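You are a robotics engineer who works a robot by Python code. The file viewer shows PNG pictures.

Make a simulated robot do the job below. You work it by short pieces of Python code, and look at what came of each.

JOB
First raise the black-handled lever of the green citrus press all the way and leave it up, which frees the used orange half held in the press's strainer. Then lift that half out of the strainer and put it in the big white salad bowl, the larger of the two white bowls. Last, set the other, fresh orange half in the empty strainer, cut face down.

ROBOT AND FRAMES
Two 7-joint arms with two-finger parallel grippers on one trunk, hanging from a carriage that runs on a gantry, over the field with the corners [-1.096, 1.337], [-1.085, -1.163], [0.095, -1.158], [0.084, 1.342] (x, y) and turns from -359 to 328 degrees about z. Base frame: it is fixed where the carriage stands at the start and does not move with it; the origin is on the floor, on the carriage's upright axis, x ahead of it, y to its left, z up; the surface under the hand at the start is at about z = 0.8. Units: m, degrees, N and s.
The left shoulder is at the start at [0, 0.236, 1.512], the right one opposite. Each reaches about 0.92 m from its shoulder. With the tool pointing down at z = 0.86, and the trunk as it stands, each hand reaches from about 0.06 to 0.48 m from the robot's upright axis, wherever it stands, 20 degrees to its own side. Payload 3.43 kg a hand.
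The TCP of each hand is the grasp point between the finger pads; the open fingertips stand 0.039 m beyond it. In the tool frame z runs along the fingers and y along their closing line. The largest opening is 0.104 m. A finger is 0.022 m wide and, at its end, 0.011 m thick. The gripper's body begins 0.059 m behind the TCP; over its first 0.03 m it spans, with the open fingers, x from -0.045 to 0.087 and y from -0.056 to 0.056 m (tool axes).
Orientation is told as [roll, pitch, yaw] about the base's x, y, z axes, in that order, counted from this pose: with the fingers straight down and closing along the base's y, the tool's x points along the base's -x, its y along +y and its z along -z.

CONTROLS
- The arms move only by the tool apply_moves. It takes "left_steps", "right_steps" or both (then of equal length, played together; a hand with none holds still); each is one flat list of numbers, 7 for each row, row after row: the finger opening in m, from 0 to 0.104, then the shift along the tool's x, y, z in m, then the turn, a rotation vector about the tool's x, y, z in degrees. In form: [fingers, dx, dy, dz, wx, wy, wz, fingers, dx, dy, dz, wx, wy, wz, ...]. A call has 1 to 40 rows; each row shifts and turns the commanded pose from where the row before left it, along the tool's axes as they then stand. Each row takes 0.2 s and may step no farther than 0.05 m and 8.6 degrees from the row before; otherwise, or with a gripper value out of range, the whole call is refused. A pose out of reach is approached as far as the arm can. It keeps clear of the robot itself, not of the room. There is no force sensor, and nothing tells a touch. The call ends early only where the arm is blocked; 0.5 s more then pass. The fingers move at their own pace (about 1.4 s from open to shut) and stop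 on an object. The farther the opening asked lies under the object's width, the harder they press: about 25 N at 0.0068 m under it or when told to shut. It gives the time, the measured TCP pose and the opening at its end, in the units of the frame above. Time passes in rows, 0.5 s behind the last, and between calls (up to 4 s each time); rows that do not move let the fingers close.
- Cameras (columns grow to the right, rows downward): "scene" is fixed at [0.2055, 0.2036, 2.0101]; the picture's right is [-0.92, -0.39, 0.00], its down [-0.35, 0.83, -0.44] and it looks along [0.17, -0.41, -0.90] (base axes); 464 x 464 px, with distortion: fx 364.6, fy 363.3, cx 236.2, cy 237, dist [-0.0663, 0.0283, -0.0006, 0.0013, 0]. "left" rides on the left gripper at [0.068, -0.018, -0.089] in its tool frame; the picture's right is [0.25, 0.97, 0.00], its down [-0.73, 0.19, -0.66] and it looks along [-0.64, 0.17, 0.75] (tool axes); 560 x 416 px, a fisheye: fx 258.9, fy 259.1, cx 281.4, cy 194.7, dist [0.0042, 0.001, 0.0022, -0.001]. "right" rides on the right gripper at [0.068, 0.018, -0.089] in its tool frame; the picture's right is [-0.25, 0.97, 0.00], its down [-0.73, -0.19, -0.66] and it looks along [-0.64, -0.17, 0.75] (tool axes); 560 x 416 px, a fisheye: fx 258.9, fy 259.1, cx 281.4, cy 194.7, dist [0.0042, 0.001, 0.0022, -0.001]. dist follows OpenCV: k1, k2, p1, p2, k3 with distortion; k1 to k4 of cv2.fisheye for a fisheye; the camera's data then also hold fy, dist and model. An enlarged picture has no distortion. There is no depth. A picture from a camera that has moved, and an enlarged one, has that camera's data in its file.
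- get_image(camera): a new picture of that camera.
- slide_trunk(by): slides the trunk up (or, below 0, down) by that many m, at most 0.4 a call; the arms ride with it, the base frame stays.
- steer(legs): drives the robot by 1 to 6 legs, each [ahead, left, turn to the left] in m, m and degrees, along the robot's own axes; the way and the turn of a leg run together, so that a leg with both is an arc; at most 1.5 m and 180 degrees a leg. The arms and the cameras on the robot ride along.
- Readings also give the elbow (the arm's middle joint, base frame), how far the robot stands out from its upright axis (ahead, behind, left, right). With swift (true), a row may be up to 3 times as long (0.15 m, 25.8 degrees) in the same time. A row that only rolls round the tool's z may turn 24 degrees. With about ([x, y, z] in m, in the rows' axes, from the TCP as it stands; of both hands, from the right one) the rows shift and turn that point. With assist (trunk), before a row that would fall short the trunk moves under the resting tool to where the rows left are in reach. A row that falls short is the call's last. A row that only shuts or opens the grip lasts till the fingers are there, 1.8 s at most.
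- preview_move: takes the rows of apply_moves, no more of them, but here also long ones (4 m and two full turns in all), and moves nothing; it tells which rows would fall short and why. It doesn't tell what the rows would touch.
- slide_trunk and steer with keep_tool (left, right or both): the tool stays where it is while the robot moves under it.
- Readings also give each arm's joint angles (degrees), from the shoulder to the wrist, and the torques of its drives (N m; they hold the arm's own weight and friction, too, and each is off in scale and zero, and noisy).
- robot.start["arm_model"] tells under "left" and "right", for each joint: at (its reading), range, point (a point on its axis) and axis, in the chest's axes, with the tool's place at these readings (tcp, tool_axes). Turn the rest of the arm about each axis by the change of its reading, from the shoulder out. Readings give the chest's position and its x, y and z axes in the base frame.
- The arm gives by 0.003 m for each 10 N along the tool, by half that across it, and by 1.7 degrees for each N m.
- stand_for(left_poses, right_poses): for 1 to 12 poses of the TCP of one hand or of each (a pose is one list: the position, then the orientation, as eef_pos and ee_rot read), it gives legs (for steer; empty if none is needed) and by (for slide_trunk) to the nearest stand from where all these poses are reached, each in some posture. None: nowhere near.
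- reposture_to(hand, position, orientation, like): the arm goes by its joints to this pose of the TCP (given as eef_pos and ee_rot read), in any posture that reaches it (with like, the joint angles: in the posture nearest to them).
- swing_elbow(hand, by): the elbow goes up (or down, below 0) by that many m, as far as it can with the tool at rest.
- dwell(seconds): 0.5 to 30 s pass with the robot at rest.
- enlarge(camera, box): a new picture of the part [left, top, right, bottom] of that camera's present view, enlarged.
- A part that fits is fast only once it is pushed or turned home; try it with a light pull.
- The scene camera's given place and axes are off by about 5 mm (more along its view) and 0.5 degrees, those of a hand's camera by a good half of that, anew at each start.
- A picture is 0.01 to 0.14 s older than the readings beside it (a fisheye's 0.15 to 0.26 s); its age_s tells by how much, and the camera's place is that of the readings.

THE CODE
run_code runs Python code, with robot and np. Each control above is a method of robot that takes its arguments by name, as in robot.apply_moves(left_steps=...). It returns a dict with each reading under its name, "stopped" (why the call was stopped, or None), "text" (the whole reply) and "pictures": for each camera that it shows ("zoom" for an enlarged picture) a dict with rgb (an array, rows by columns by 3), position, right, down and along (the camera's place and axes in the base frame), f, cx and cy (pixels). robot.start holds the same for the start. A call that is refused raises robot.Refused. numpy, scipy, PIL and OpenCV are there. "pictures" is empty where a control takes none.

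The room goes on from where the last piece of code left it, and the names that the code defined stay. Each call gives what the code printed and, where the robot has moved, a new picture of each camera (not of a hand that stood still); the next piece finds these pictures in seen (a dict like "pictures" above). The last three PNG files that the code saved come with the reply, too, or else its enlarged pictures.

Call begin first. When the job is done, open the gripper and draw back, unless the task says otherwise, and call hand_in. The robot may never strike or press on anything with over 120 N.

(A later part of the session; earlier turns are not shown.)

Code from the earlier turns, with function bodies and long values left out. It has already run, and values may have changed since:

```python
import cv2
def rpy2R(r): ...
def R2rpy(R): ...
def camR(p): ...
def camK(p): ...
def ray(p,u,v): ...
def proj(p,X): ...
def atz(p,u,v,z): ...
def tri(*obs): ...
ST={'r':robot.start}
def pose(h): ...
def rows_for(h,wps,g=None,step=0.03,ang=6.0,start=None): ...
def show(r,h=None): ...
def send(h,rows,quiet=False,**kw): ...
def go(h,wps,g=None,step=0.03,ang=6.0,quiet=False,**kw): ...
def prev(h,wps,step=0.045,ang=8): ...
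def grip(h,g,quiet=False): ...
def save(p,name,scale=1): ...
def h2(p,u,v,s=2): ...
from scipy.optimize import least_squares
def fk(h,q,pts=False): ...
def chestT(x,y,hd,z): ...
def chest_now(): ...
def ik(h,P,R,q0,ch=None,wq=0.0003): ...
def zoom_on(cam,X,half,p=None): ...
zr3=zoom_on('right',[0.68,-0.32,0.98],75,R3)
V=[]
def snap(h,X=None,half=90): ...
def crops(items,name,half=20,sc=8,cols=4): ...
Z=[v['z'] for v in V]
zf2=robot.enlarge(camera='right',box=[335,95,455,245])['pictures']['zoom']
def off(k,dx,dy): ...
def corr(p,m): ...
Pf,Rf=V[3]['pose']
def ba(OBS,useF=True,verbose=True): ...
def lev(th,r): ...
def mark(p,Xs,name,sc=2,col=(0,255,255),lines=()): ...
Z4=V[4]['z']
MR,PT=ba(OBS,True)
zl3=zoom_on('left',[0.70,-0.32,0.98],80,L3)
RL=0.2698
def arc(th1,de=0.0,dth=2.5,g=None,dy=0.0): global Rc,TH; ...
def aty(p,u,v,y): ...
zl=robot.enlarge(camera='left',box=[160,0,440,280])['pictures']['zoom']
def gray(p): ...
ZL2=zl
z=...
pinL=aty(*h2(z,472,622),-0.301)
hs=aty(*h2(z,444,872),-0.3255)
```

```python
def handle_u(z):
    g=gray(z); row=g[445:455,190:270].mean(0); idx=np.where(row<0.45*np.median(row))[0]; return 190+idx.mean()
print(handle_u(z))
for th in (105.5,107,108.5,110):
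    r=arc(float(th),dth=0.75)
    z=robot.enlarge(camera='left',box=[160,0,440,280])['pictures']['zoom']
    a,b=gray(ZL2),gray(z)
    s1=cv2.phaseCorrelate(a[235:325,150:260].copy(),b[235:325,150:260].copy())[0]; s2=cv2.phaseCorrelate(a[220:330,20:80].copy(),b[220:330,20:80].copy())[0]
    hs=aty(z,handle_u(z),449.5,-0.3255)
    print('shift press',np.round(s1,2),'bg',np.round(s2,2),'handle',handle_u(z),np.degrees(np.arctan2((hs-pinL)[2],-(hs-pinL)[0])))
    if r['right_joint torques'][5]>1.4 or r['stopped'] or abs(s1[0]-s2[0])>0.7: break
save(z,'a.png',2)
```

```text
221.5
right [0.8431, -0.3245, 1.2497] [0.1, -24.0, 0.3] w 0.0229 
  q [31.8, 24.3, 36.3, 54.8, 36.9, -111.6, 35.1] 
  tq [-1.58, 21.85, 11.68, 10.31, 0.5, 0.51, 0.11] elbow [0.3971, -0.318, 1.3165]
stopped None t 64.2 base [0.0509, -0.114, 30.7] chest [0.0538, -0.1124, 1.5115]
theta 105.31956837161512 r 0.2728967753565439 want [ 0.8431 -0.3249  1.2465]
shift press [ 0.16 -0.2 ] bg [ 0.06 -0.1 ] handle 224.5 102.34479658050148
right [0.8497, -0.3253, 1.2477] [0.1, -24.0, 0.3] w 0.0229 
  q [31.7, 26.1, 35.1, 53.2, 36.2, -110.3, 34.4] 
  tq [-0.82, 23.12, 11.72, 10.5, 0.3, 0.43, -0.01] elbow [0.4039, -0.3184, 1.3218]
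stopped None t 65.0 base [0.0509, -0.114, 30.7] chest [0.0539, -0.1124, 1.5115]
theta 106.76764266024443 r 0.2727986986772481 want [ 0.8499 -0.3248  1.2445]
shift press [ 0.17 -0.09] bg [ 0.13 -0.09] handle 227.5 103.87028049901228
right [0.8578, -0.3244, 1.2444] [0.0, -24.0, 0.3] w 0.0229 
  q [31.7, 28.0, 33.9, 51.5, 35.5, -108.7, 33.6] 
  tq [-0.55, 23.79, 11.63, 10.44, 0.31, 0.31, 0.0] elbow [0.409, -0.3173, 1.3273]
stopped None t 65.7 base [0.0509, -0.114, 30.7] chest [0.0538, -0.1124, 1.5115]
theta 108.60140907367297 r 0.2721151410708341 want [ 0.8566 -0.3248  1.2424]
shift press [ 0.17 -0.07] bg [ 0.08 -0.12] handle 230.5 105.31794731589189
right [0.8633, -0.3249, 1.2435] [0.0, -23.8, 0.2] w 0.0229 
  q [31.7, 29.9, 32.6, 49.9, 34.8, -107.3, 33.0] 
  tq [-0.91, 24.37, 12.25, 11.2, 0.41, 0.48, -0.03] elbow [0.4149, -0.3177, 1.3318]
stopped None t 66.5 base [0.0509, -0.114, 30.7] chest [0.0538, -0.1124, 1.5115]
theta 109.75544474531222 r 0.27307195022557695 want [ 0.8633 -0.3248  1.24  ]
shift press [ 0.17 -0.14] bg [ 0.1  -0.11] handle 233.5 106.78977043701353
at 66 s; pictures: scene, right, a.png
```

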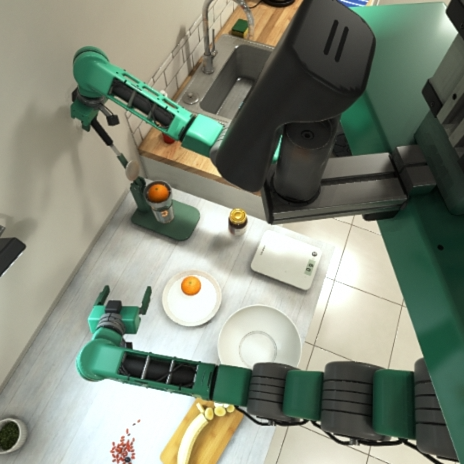

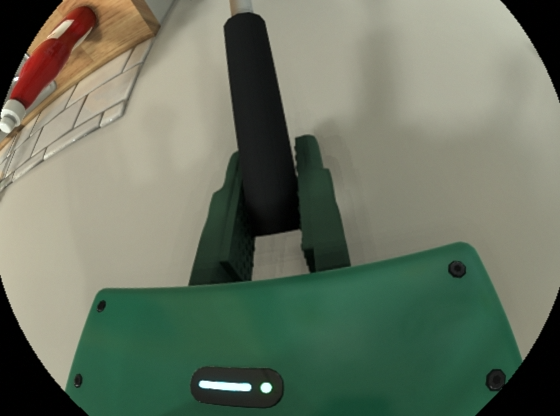

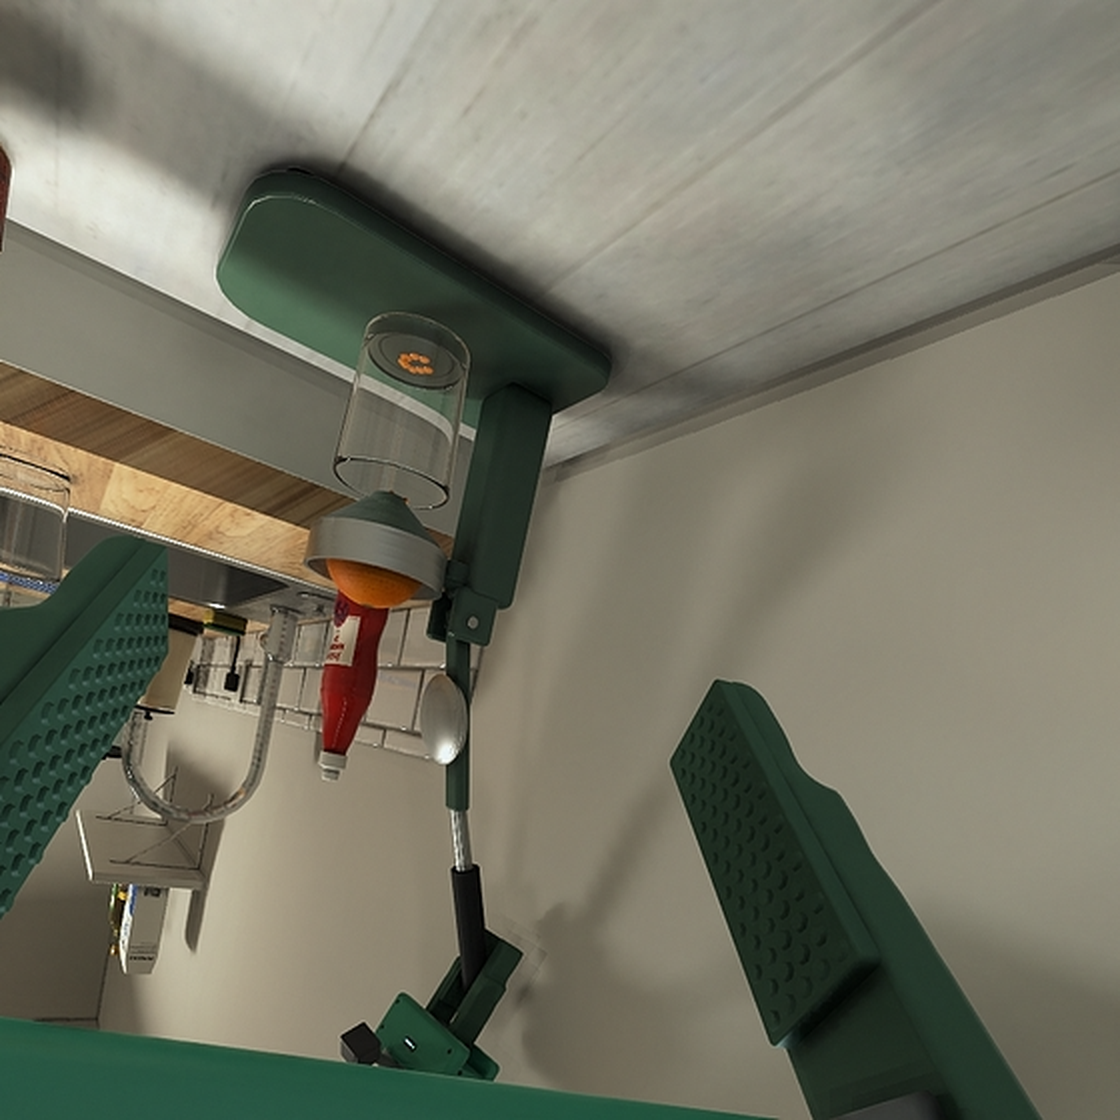

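```python
def lever_angle():
    z=robot.enlarge(camera='left',box=[160,0,440,280])['pictures']['zoom']
    hs=aty(z,handle_u(z),449.5,-0.3255); return z,handle_u(z),np.degrees(np.arctan2((hs-pinL)[2],-(hs-pinL)[0]))
r=grip('right',0.032); z,u,a=lever_angle(); print(u,a)
r=robot.dwell(seconds=2); ST['r']=r; z,u,a=lever_angle(); print(u,a)
z2=robot.enlarge(camera='left',box=[230,170,330,270])['pictures']['zoom']; save(z2,'a.png',2)
```

```text
right [0.8638, -0.3232, 1.239] [0.0, -23.8, 0.2] w 0.0312 
  q [31.6, 29.7, 32.5, 50.0, 34.5, -107.0, 33.0] 
  tq [1.19, 27.71, 14.19, 13.31, -0.03, 0.59, 0.03] elbow [0.4133, -0.3191, 1.3291]
stopped None t 67.3 base [0.0509, -0.114, 30.7] chest [0.0535, -0.1121, 1.5115]
235.5 107.73037173537921
235.5 107.71830216854315
at 69 s; pictures: scene, right, a.png
```

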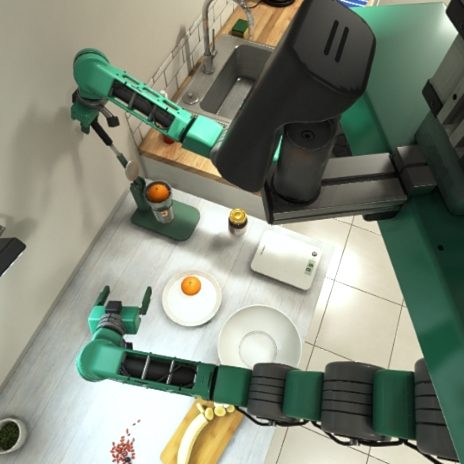

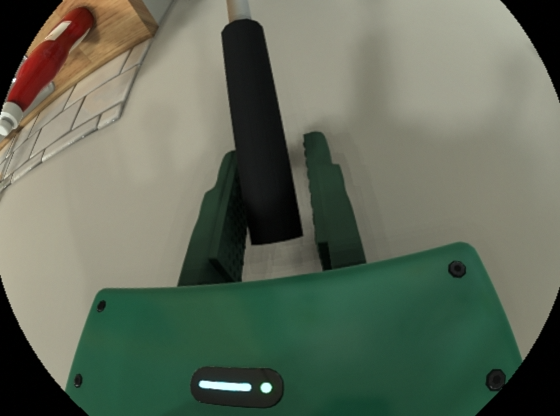

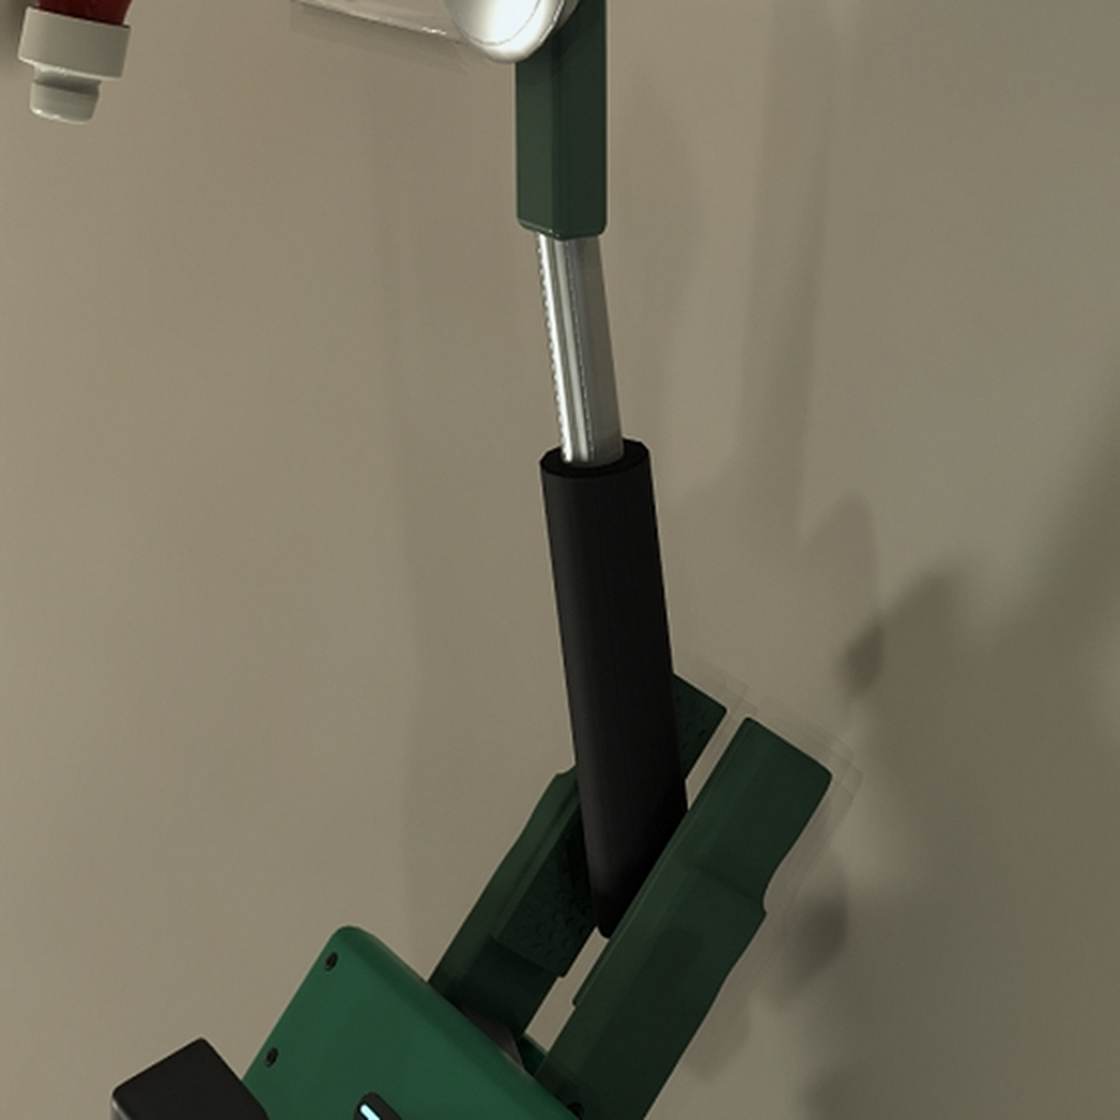

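```python
P,R=pose('right')
r=go('right',[(P-0.02*R[:,2]+[-0.008,-0.0012,0],None)],step=0.008)
r=grip('right',0.0212); z,u,a=lever_angle(); print(u,a)
tang=np.array([np.sin(np.radians(109)),0,np.cos(np.radians(109))])
for k in range(3):
    r=send('right',[[0.0212,*(R.T@tang*0.0015),0,0,0]]*2); z,u,a=lever_angle()
    A,B=gray(ZL2),gray(z)
    s1=cv2.phaseCorrelate(A[235:325,150:260].copy(),B[235:325,150:260].copy())[0]; s2=cv2.phaseCorrelate(A[220:330,20:80].copy(),B[220:330,20:80].copy())[0]
    print('handle',u,a,'press',np.round(s1,2),np.round(s2,2))
    if r['right_joint torques'][5]>1.3 or abs(s1[0]-s2[0])>0.6: break
z2=robot.enlarge(camera='left',box=[230,170,330,270])['pictures']['zoom']; save(z2,'a.png',2)
```

```text
right [0.8463, -0.3235, 1.2574] [0.0, -23.8, 0.2] w 0.0312 
  q [31.7, 25.7, 36.5, 53.4, 37.1, -112.0, 35.4] 
  tq [1.8, 28.08, 14.22, 12.65, 0.09, 0.35, 0.1] elbow [0.4067, -0.3183, 1.3248]
stopped None t 70.4 base [0.0509, -0.114, 30.7] chest [0.0534, -0.1121, 1.5115]
right [0.8474, -0.3249, 1.2578] [-0.1, -23.8, 0.2] w 0.023 
  q [31.7, 25.8, 36.5, 53.4, 37.1, -112.1, 35.4] 
  tq [-0.53, 28.21, 14.06, 12.67, 0.36, 0.77, 0.03] elbow [0.4067, -0.3183, 1.3248]
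stopped None t 71.4 base [0.0509, -0.114, 30.7] chest [0.0534, -0.1123, 1.5115]
235.5 107.65268942148874
right [0.8477, -0.3249, 1.2578] [-0.1, -23.7, 0.2] w 0.023 
  q [31.7, 26.2, 36.4, 53.0, 37.1, -112.1, 35.4] 
  tq [-0.61, 28.82, 13.7, 12.5, 0.35, 1.8, -0.03] elbow [0.4029, -0.3162, 1.3241]
stopped None t 72.2 base [0.0508, -0.114, 30.7] chest [0.0534, -0.1117, 1.5121]
handle 236.0 107.85765675503032 press [0.66 0.33] [ 0.24 -0.09]
at 72 s; pictures: scene, right, a.png
```

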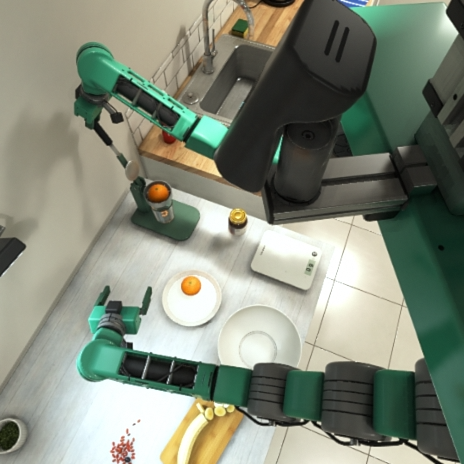

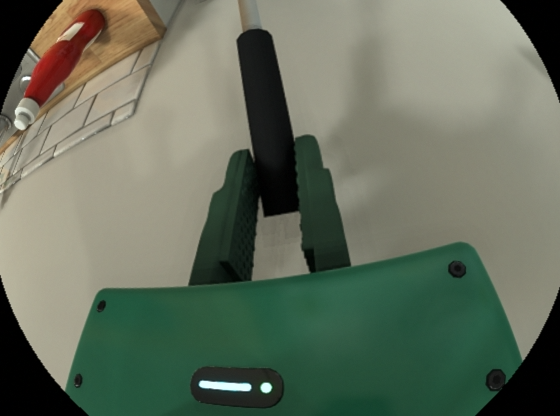

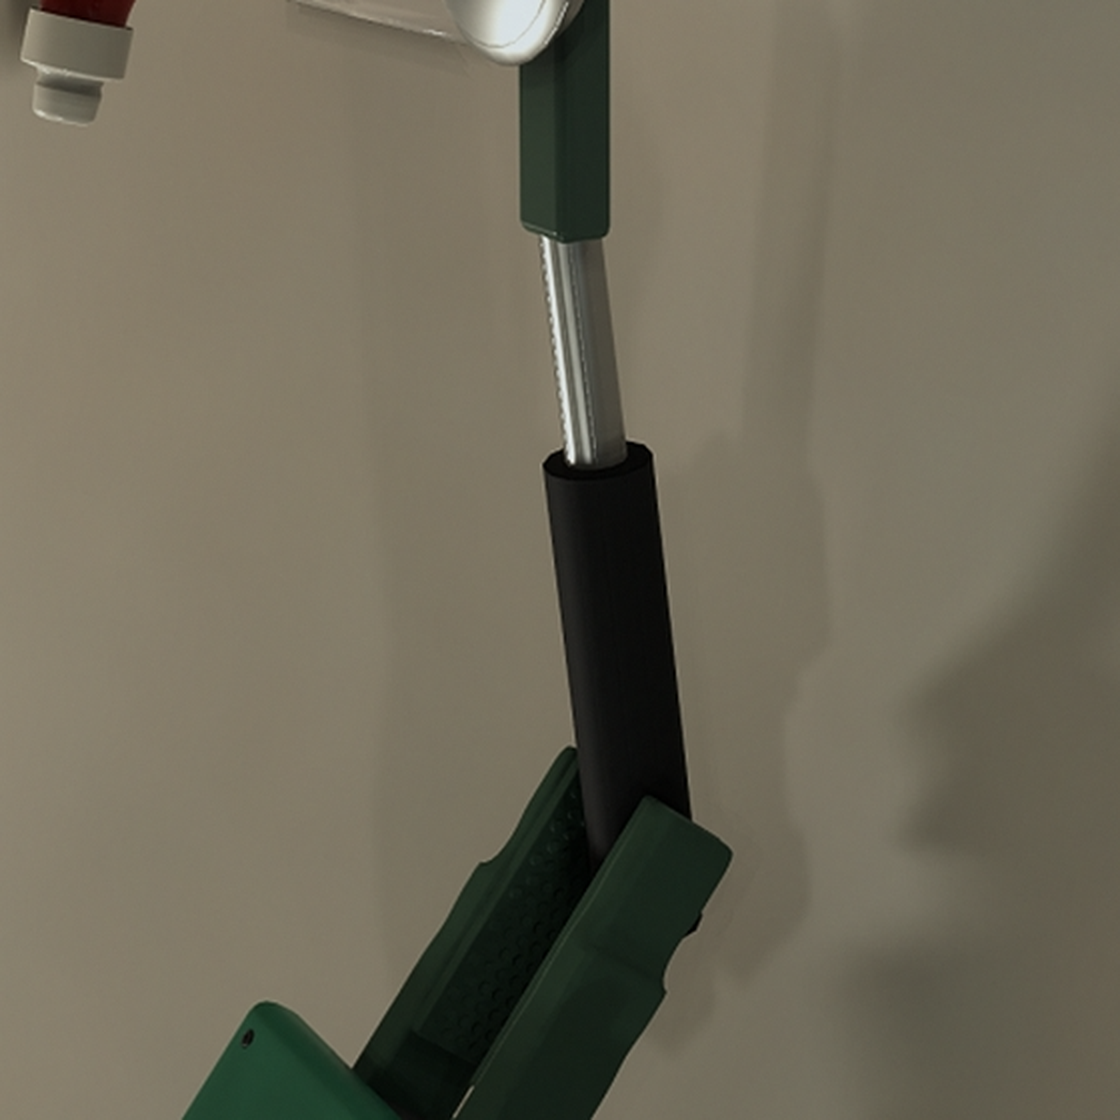

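```python
r=send('right',[[0.0212,*(R.T@tang*-0.002),0,0,0]],quiet=True)
r=grip('right',0.06)
P,R=pose('right')
r=go('right',[(P-0.03*R[:,2]+[-0.04,0,0],None),([0.70,-0.325,1.22],[0,-15,0]),([0.69,-0.325,1.10],[0,0,0])],step=0.02,ang=4)
r=robot.dwell(seconds=1); ST['r']=r; show(r,'right')
z,u,a=lever_angle(); print(u,a)
i=snap('right',[0.70,-0.325,0.98],75); save(V[i]['z'],'a.png',2); print(i)
```

```text
right [0.8459, -0.3238, 1.2584] [0.0, -23.7, 0.1] w 0.0601 
  q [31.7, 25.9, 36.6, 53.2, 37.2, -112.3, 35.6] 
  tq [1.46, 27.34, 13.82, 12.62, 0.04, 0.44, 0.05] elbow [0.4029, -0.3162, 1.3241]
stopped None t 73.6 base [0.0509, -0.114, 30.7] chest [0.0538, -0.1115, 1.5121]
right [0.6934, -0.3262, 1.0988] [-0.4, -0.5, 0.2] w 0.0601 
  q [31.8, 2.1, 41.5, 60.4, 46.8, -130.4, 45.8] 
  tq [1.15, 20.19, 13.27, 13.14, -0.04, -0.15, 0.05] elbow [0.3186, -0.3197, 1.2599]
stopped None t 77.3 base [0.0509, -0.114, 30.7] chest [0.0539, -0.1115, 1.5122]
right [0.6931, -0.3262, 1.0988] [-0.4, -0.5, 0.2] w 0.0601 
  q [31.8, 2.0, 41.6, 60.5, 46.8, -130.3, 45.8] 
  tq [1.22, 20.89, 13.14, 12.62, -0.01, -0.05, 0.04] elbow [0.3162, -0.315, 1.259]
stopped None t 78.3 base [0.0509, -0.114, 30.7] chest [0.0538, -0.1115, 1.5122]
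235.5 107.75573524140967
5
at 78 s; pictures: scene, right, a.png
```

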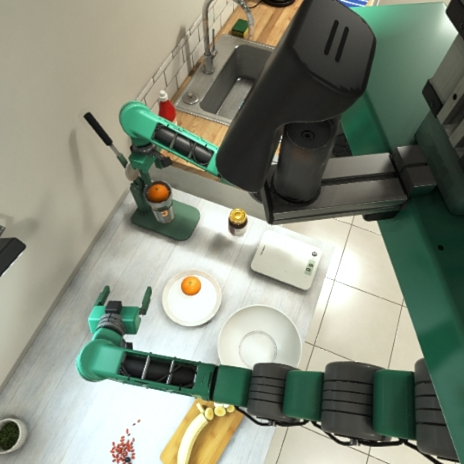

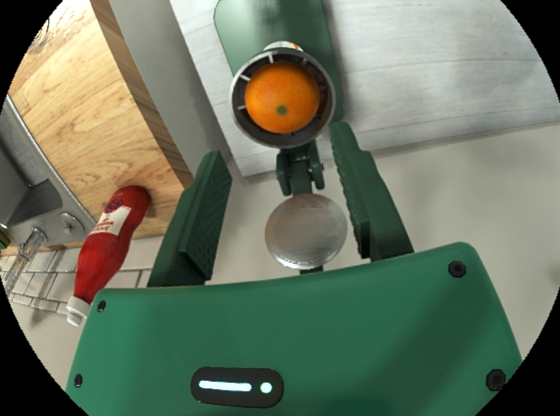

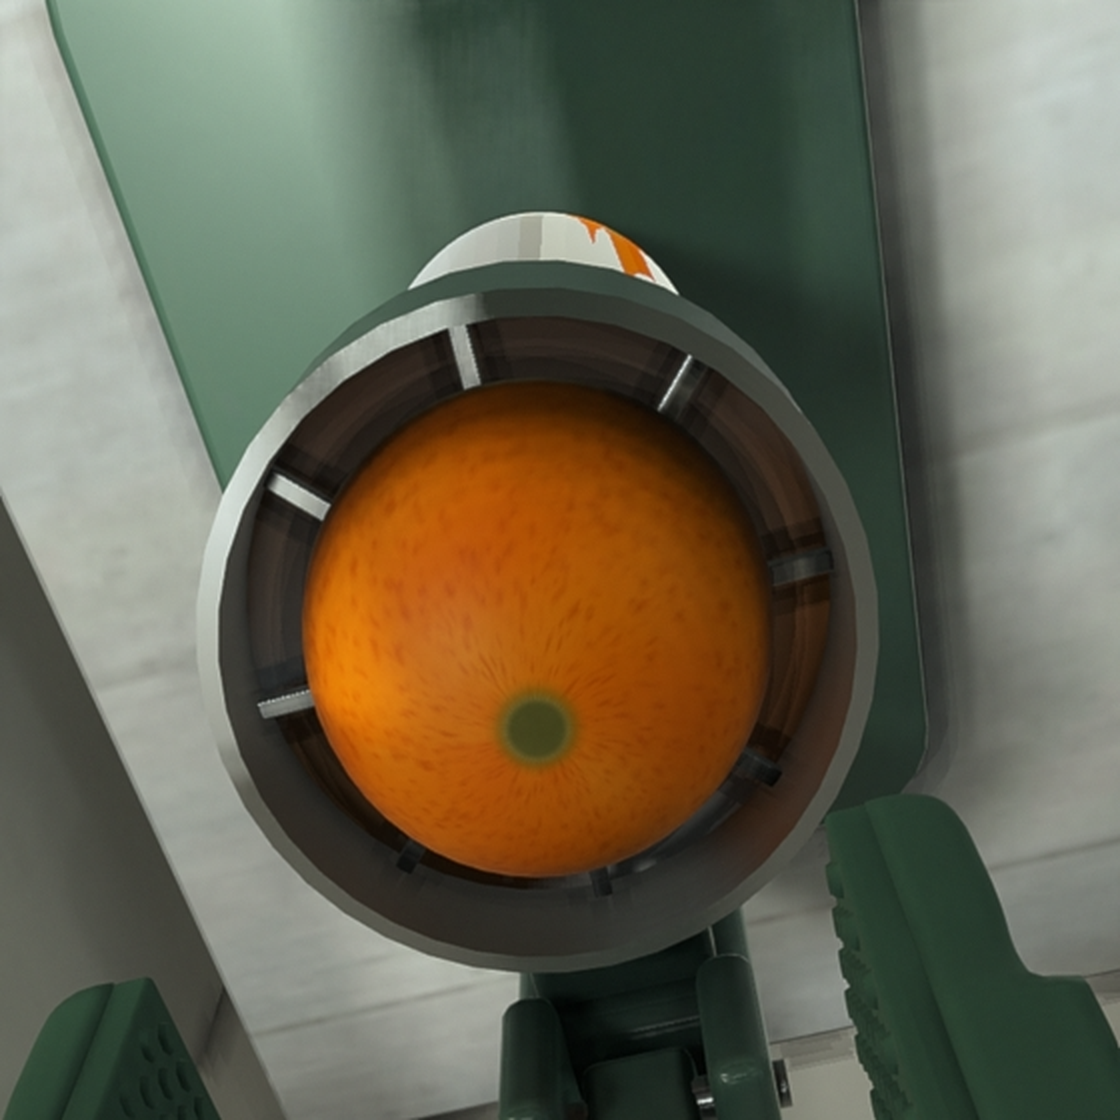

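```python
zl5=zoom_on('left',[0.70,-0.325,0.98],30)
r=go('right',[([0.655,-0.325,1.045],[0,-22,0])],g=0.072,step=0.02,ang=4)
r=robot.dwell(seconds=1); ST['r']=r; show(r,'right')
i=snap('right',[0.70,-0.325,0.98],85); save(V[i]['z'],'a.png',2); print(i)
save(zl5,'b.png',2)
```

```text
right [0.6525, -0.3244, 1.0434] [0.3, -21.9, 0.0] w 0.072 
  q [32.3, -19.7, 34.5, 85.5, 28.9, -93.5, 26.3] 
  tq [1.54, 12.89, 11.16, 13.56, 0.07, 0.52, 0.06] elbow [0.1981, -0.3152, 1.2135]
stopped None t 80.2 base [0.0509, -0.114, 30.7] chest [0.0538, -0.1115, 1.5122]
right [0.6525, -0.3243, 1.0433] [0.3, -21.9, 0.0] w 0.072 
  q [32.3, -19.7, 34.5, 85.5, 29.0, -93.6, 26.4] 
  tq [1.43, 13.17, 11.5, 13.41, 0.03, 0.44, 0.06] elbow [0.1981, -0.3152, 1.2135]
stopped None t 81.2 base [0.0509, -0.114, 30.7] chest [0.0538, -0.1115, 1.5122]
6
at 81 s; pictures: scene, right, a.png, b.png
```

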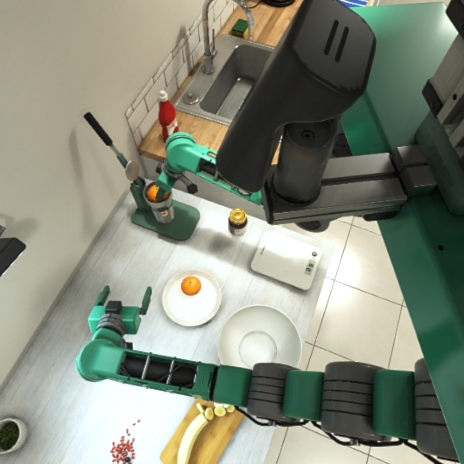

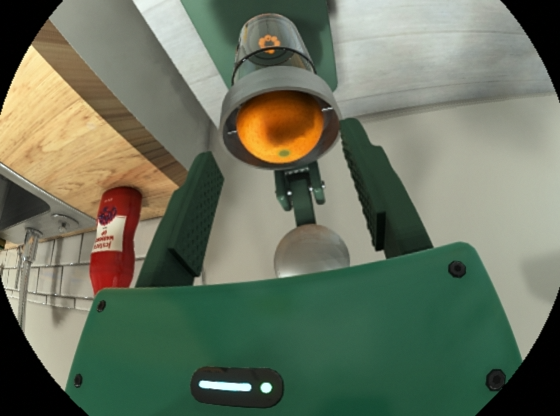

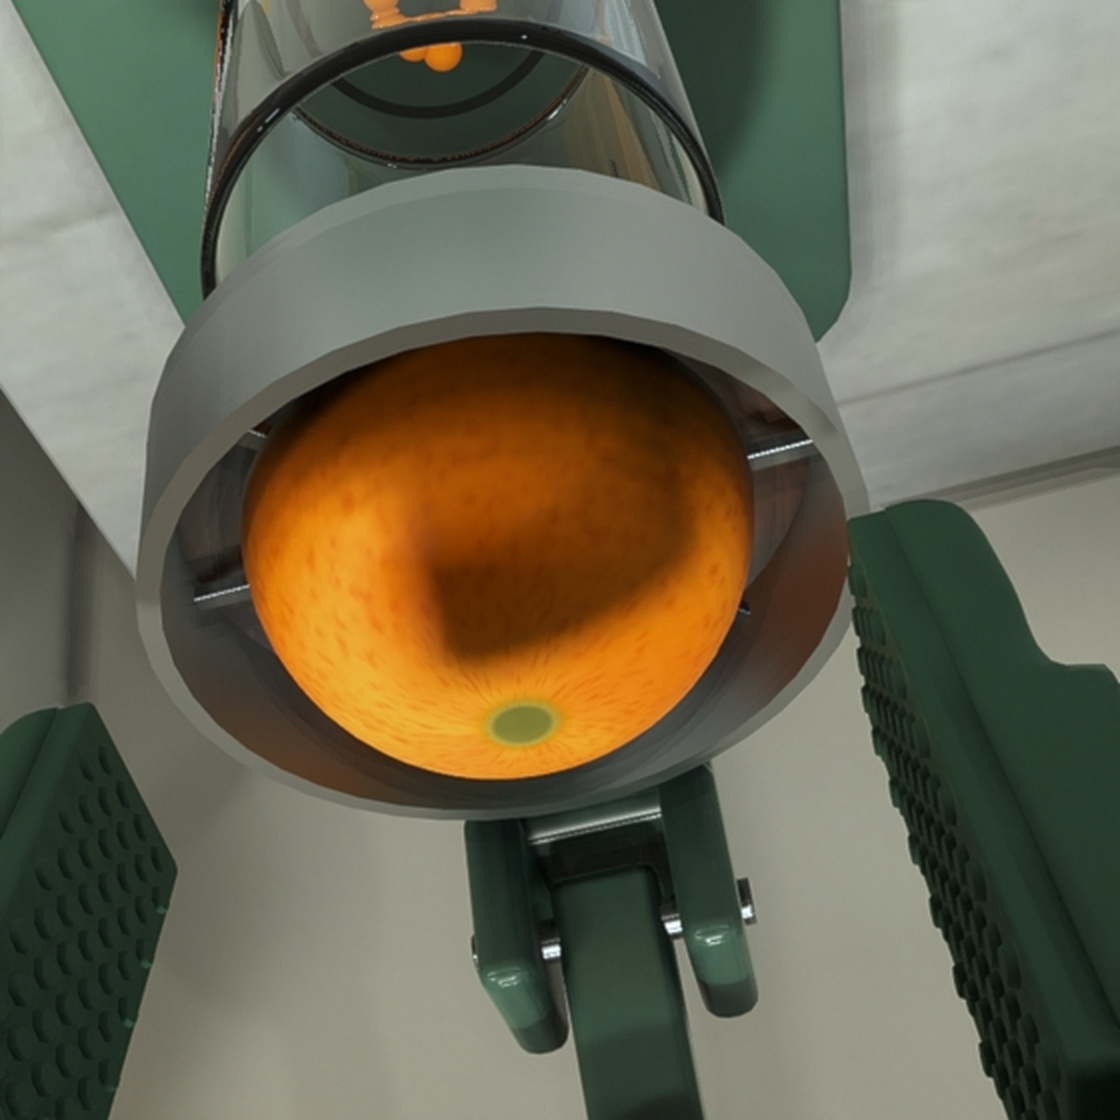

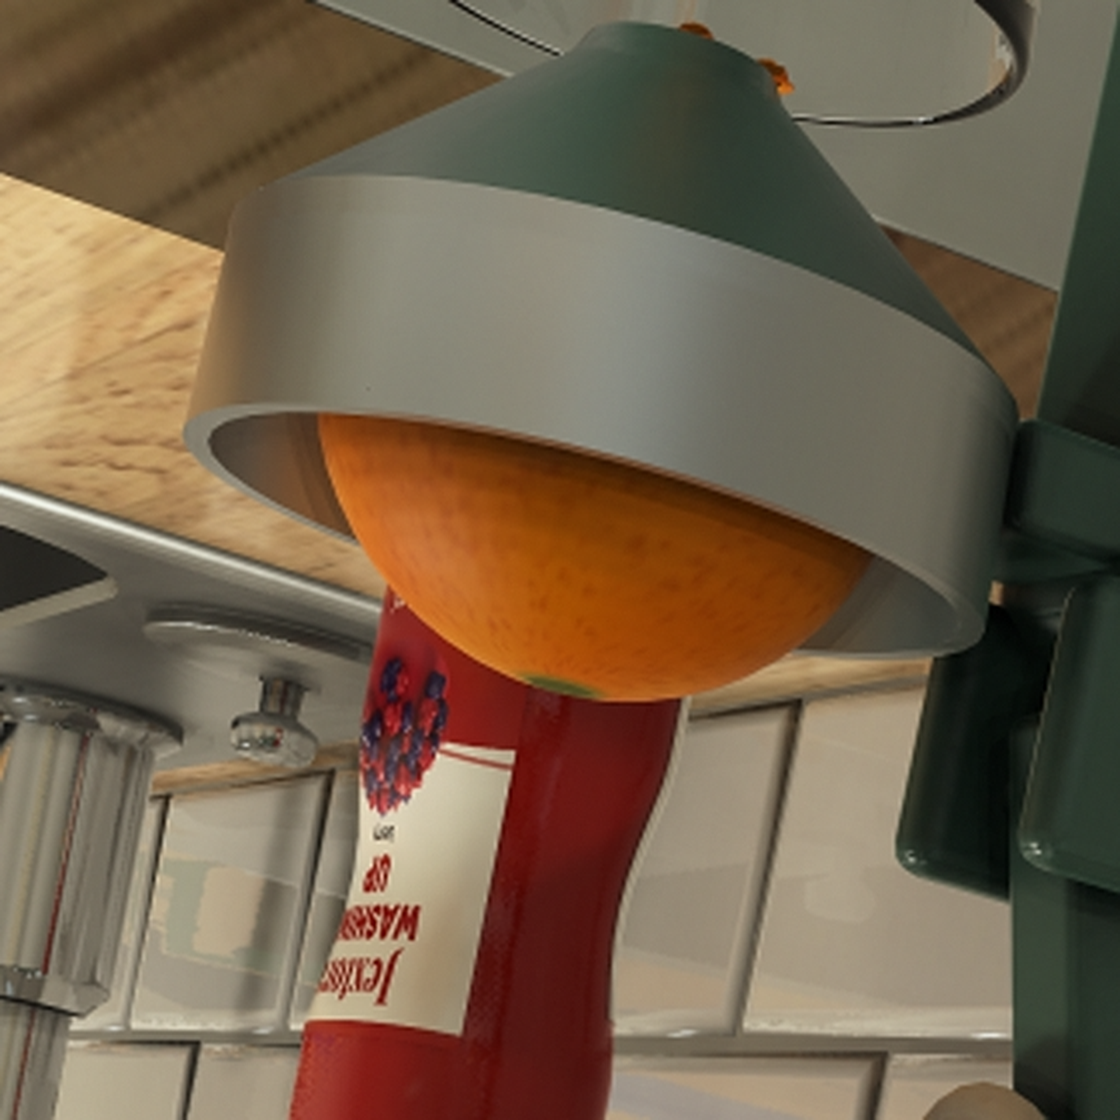

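```python
Z5,Z6=V[5]['z'],V[6]['z']
rin5=[(216,660),(230,545),(267,455),(350,372),(480,316),(600,322),(700,361),(790,441),(845,545),(857,640),(838,760),(778,860),(680,927),(540,955),(400,925),(290,838),(236,745)]
rout5=[(197,650),(213,525),(265,428),(480,292),(600,294),(810,432),(865,540),(878,640),(858,760),(795,870),(690,945),(540,972),(390,940),(275,848),(218,750)]
rin6=[(160,600),(180,515),(250,430),(350,371),(520,332),(670,350),(770,400),(830,470),(847,560),(820,645),(750,725),(620,787),(470,812),(330,792),(225,735),(175,665)]
rout6=[(137,600),(160,505),(240,408),(350,347),(520,308),(670,322),(790,385),(850,465),(780,720),(620,797),(470,820),(320,800),(205,740),(153,670)]
rinL=[(208,442),(240,421),(320,413),(450,425),(600,457),(750,504),(870,552),(940,595),(961,622),(930,645),(850,652),(300,513),(240,477)]
sp5=[(302,620),(325,520),(400,428),(540,381),(680,427),(755,530),(772,620),(750,740),(680,828),(540,877),(400,835),(325,735)]
sp6=[(243,540),(262,620),(320,707),(400,759),(500,779),(600,757),(680,700),(735,610),(753,510)]
spL=[(318,420),(335,490),(385,580),(470,655),(540,686),(630,702),(720,689),(800,645),(865,570)]
def circ_res(p,pts,c,r):
    out=[]
    th=np.linspace(0,2*np.pi,720); C=np.c_[c[0]+r*np.cos(th),c[1]+r*np.sin(th),np.full(720,c[2])]
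    uv=proj(p,C); L=np.linalg.norm(c-p['position'])
    for q in pts:
        q=np.array(h2(p,*q)[1:]); k=np.argmin(np.linalg.norm(uv[:-1]-q,axis=1)); t=uv[k+1]-uv[k]; t/=np.linalg.norm(t); e=q-uv[k]
        out.append((t[0]*e[1]-t[1]*e[0])/p['f']*L*1000)
    return np.array(out)
def sph_res(p,pts,c,r):
    return np.array([(np.linalg.norm(np.cross(ray(*h2(p,*q))[1],c-p['position']))-r)*1000 for q in pts])
c5,c6=corr(Z5,MR),corr(Z6,MR)
def fS(x):
    c=x[:3]/1000; s=x[5:8]/1000; pL=corr(zl5,np.r_[0,0,0,x[9:12]]); p6=corr(c6,np.r_[0,0,0,x[12:15]])
    return np.r_[circ_res(c5,rin5,c,x[3]/1000),circ_res(c5,rout5,c,x[4]/1000),circ_res(p6,rin6,c,x[3]/1000),circ_res(p6,rout6,c,x[4]/1000),circ_res(pL,rinL,c,x[3]/1000),
       sph_res(c5,sp5,s,x[8]/1000),sph_res(p6,sp6,s,x[8]/1000),sph_res(pL,spL,s,x[8]/1000),x[9:12]/20,x[12:15]/3]
s=least_squares(fS,[702,-325,977,47,50,702,-325,963,35,0,0,0,0,0,0]); print(s.x,np.round(s.fun,1))
FS=s.x
print('stem',tri(h2(c5,537,729),h2(c6,523,723)))
print('rib ends',tri(h2(c5,260,710),h2(c6,196,602)),tri(h2(c5,832,563),h2(c6,812,445)))
print('pin',tri(h2(c5,791,1082),h2(c6,752,900)))
```

```text
[ 702.0577 -325.491   974.6472   45.1549   47.9547  702.49   -325.6303  957.7253   34.7855    4.2881    2.9707   -1.0308    2.032     0.8129
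    0.5935] [ 0.1 -0.   0.7  0.5  0.7 -0.  -0.2 -0.3 -0.1 -0.4  0.3  0.8  0.  -0.8 -0.5 -0.5 -0.2 -0.1 -0.  -0.3  0.3  0.1 -0.7 -0.3 -0.3  0.4  1.2  0.8 -0.5
 -0.2 -0.3 -0.2 -0.1  0.   0.1  0.   0.2  0.1 -0.1 -0.2 -0.4 -0.   0.5 -0.   0.1  0.2  0.2 -0.2 -0.1 -0.2  0.1 -0.   0.4  0.5 -0.2 -0.8  0.8 -0.1
 -0.1  0.1  0.4  0.1 -0.1 -0.8 -0.4 -0.1 -0.  -0.2  0.   0.2  0.5 -0.4 -0.4 -0.2 -0.3  0.2  0.1 -0.5 -0.8 -0.1  0.1 -0.1  0.3  0.1 -0.3  0.5  0.1
 -0.2 -0.1 -0.1 -0.3 -0.3 -0.1  0.1  0.1  0.3  0.6  0.6  0.3 -0.2 -0.4 -0.2  0.1  0.1  0.   0.2  0.1 -0.1  0.7  0.3  0.2]
stem (array([ 0.7026, -0.3265,  0.9895]), [0.0009, 0.0009])
rib ends (array([ 0.7025, -0.3716,  0.9553]), [0.0009, 0.0009]) (array([ 0.7038, -0.2822,  0.9541]), [0.001, 0.001])
pin (array([ 0.7731, -0.3021,  0.9836]), [0.001, 0.001])
at 81 s; pictures: none, as the robot has not moved
```

```python
zc=corr(zf2,MR)
for q in [(280,213),(322,202),(365,189),(400,196),(437,224),(470,272),(500,320),(540,346),(597,346),(690,460),(628,738),(692,728)]:
    o,d=ray(*h2(zc,*q)); o=Rf.T@(o-Pf); d=Rf.T@d; print(q,((o+d*(0.0105-o[0])/d[0])*1000).round(1))
SC=np.array([0.7023,-0.3256,0.9577]); RIMZ=0.9746
r=go('right',[([0.69,-0.3256,1.05],[0,-5,0]),([SC[0],SC[1],1.03],[0,0,0])],g=0.064,step=0.01,ang=3)
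r=robot.dwell(seconds=1); ST['r']=r; show(r,'right')
def circ(c,r,n=73):
    th=np.linspace(0,2*np.pi,n); return np.c_[c[0]+r*np.cos(th),c[1]+r*np.sin(th),np.full(n,c[2])]
def sil(p,c,r,n=73):
    v=c-p['position']; L=np.linalg.norm(v); v=v/L; a=np.cross(v,[0,1,0.]); a/=np.linalg.norm(a); b=np.cross(v,a)
    th=np.linspace(0,2*np.pi,n)[:,None]; return c-v*r*r/L+r*np.sqrt(1-(r/L)**2)*(a*np.cos(th)+b*np.sin(th))
def look_str(name='a.png',sphere=True):
    z=robot.enlarge(camera='right',box=[175,65,395,285])['pictures']['zoom']; zc=corr(z,MR); P,R=pose('right'); w=ST['r']['right_width']
    tips=[P+R@[sx*0.0105,sy*(w/2+0.0005),0.0355] for sx in(1,-1) for sy in (1,-1)]
    mark(zc,tips,name,lines=[circ([SC[0],SC[1],RIMZ],0.0452)]+([sil(zc,SC,0.0348)] if sphere else [])); return zc
zc=look_str()
zl=robot.enlarge(camera='left',box=[215,70,295,150])['pictures']['zoom']; save(zl,'b.png',2)
```

```text
(280, 213) [10.5 52.2 35.3]
(322, 202) [10.5 55.6 35.5]
(365, 189) [10.5 59.2 35.9]
(400, 196) [10.5 61.2 33.1]
(437, 224) [10.5 62.1 26.8]
(470, 272) [10.5 61.7 18.1]
(500, 320) [10.5 61.2 10.4]
(540, 346) [10.5 62.2  5.8]
(597, 346) [10.5 65.3  4.2]
(690, 460) [ 10.5  64.9 -10.6]
(628, 738) [ 10.5  52.5 -32.9]
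(692, 728) [ 10.5  55.5 -33. ]
right [0.704, -0.3261, 1.0307] [0.2, 0.0, -0.1] w 0.0638 
  q [32.1, 7.2, 32.6, 55.4, 39.5, -117.3, 38.2] 
  tq [1.9, 21.5, 13.02, 12.63, 0.08, -0.22, 0.05] elbow [0.3278, -0.3168, 1.2485]
stopped None t 83.3 base [0.0509, -0.114, 30.7] chest [0.0525, -0.1095, 1.5082]
right [0.7037, -0.3262, 1.0305] [0.2, 0.0, -0.1] w 0.0638 
  q [32.1, 7.1, 32.7, 55.5, 39.5, -117.3, 38.2] 
  tq [1.27, 21.61, 12.97, 12.65, -0.01, -0.1, 0.03] elbow [0.3249, -0.3176, 1.2461]
stopped None t 84.3 base [0.0509, -0.114, 30.7] chest [0.0525, -0.1095, 1.5082]
at 84 s; pictures: scene, right, a.png, b.png
```

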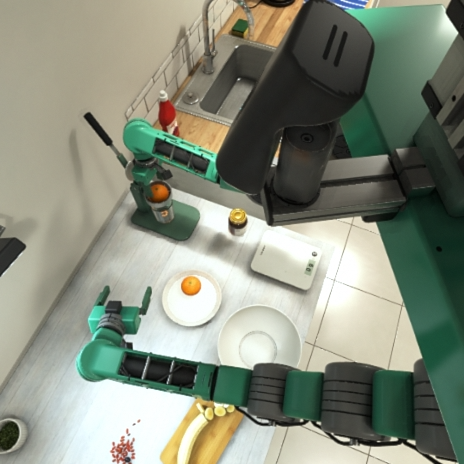

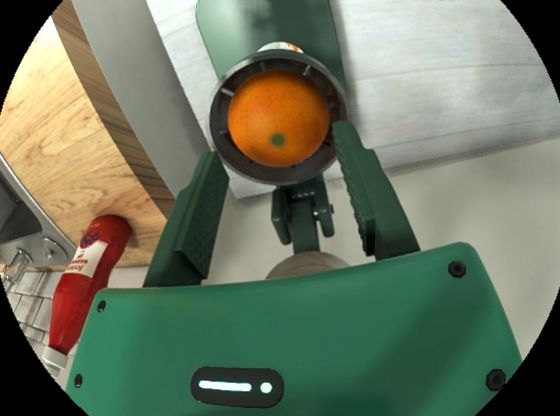

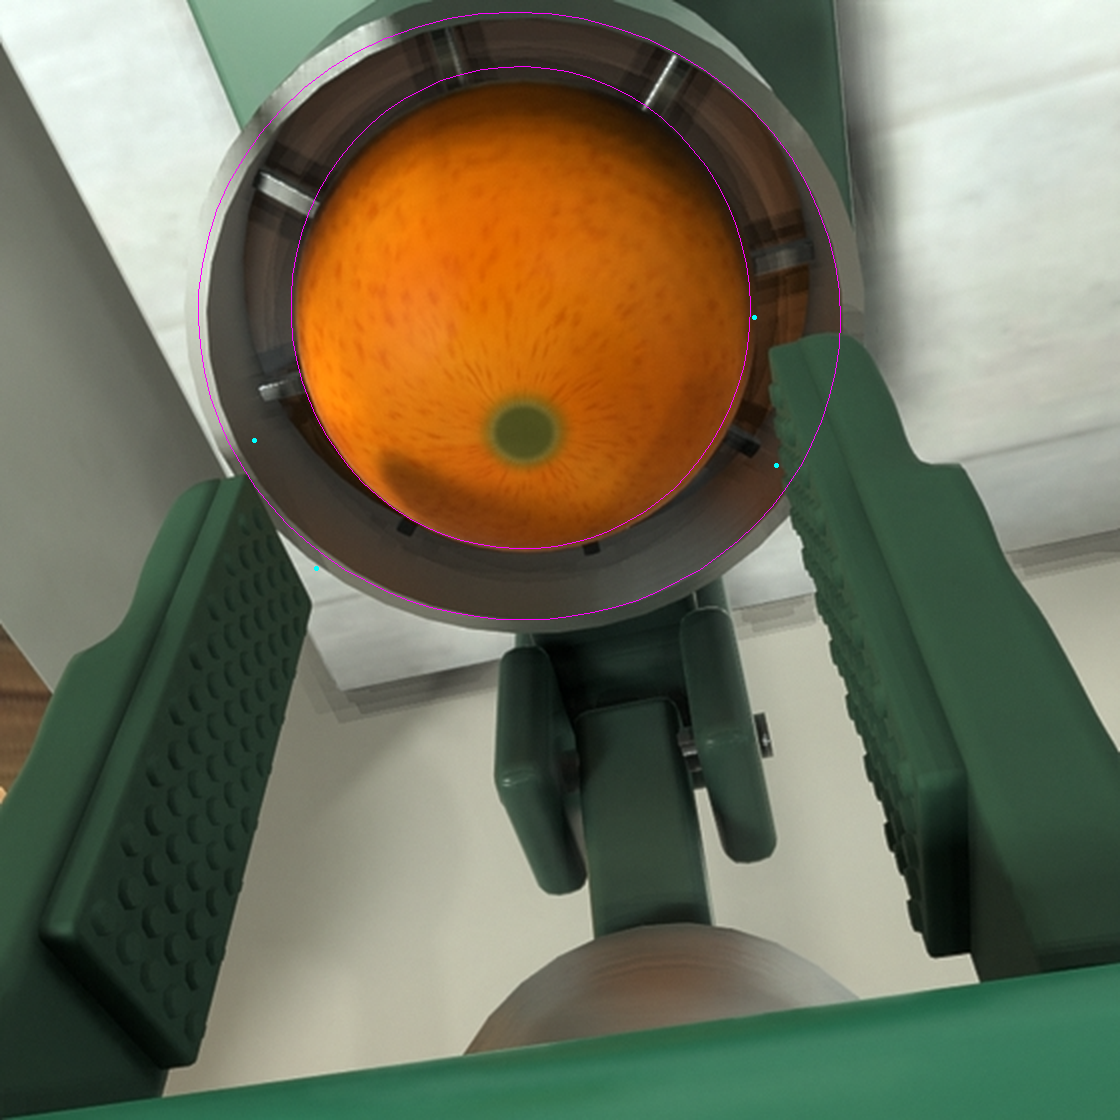

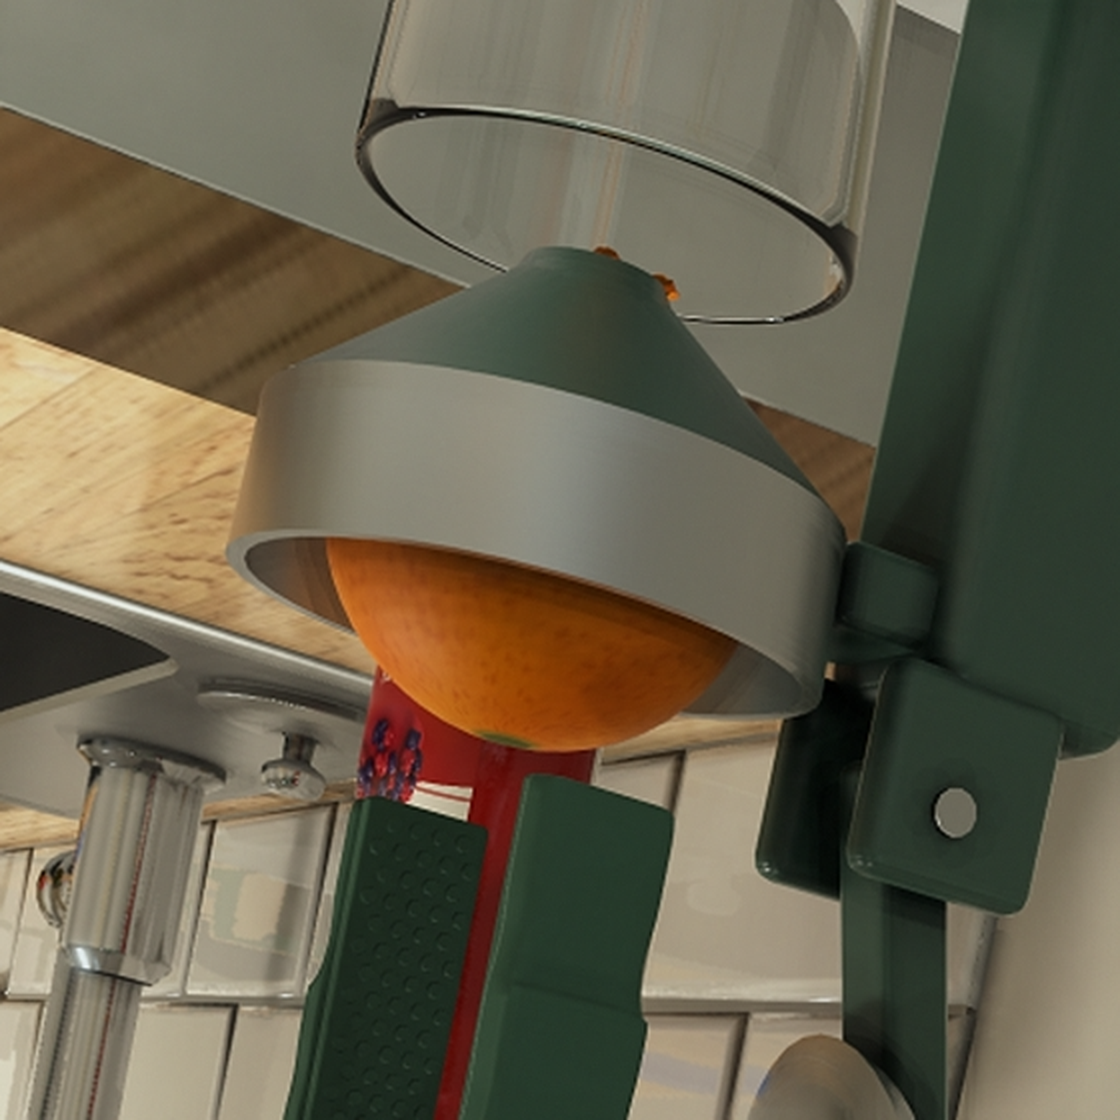

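```python
P,R=pose('right')
def tool_pt(zc,q,xp,P,R):
    o,d=ray(*h2(zc,*q)); o=R.T@(o-P); d=R.T@d; return ((o+d*(xp-o[0])/d[0])*1000).round(1)
print('cam in tool',R.T@(zc['position']-P))
for q,xp in [((243,475),.0105),((311,605),-.0105),((771,348),.0105),((72,938),.0105),((196,1064),-.0105),((925,775),.0105),((932,955),-.0105),((835,333),.0105),((862,347),.0105)]:
    print(q,tool_pt(zc,q,xp,P,R))
pL=corr(zl,np.r_[0,0,0,FS[9:12]])
print('far finger tip',aty(*h2(pL,368,798),-0.3256-0.032),aty(*h2(pL,487,827),-0.3256-0.032))
print('near finger tip',aty(*h2(pL,530,774),-0.3256+0.040),aty(*h2(pL,672,812),-0.3256+0.040))
print('stem',aty(*h2(pL,505,740),-0.3256))
mark(pL,[], 'a.png',lines=[circ([SC[0],SC[1],RIMZ],0.0452),sil(pL,SC,0.0348)])
```

```text
cam in tool [ 0.0713  0.0226 -0.0941]
(243, 475) [ 10.5 -32.   26.8]
(311, 605) [-10.5 -31.7  26.8]
(771, 348) [10.5 33.1 26.7]
(72, 938) [ 10.5 -31.3 -41.9]
(196, 1064) [-10.5 -31.4 -40.8]
(925, 775) [ 10.5  33.5 -40.3]
(932, 955) [-10.5  33.1 -40.6]
(835, 333) [10.5 40.2 26.6]
(862, 347) [10.5 42.2 21.9]
far finger tip [ 0.6925 -0.3576  1.0023] [ 0.7141 -0.3576  1.0012]
near finger tip [ 0.6916 -0.2856  1.0027] [ 0.7153 -0.2856  1.0017]
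stem [ 0.702  -0.3256  0.9919]
at 84 s; pictures: a.png
```

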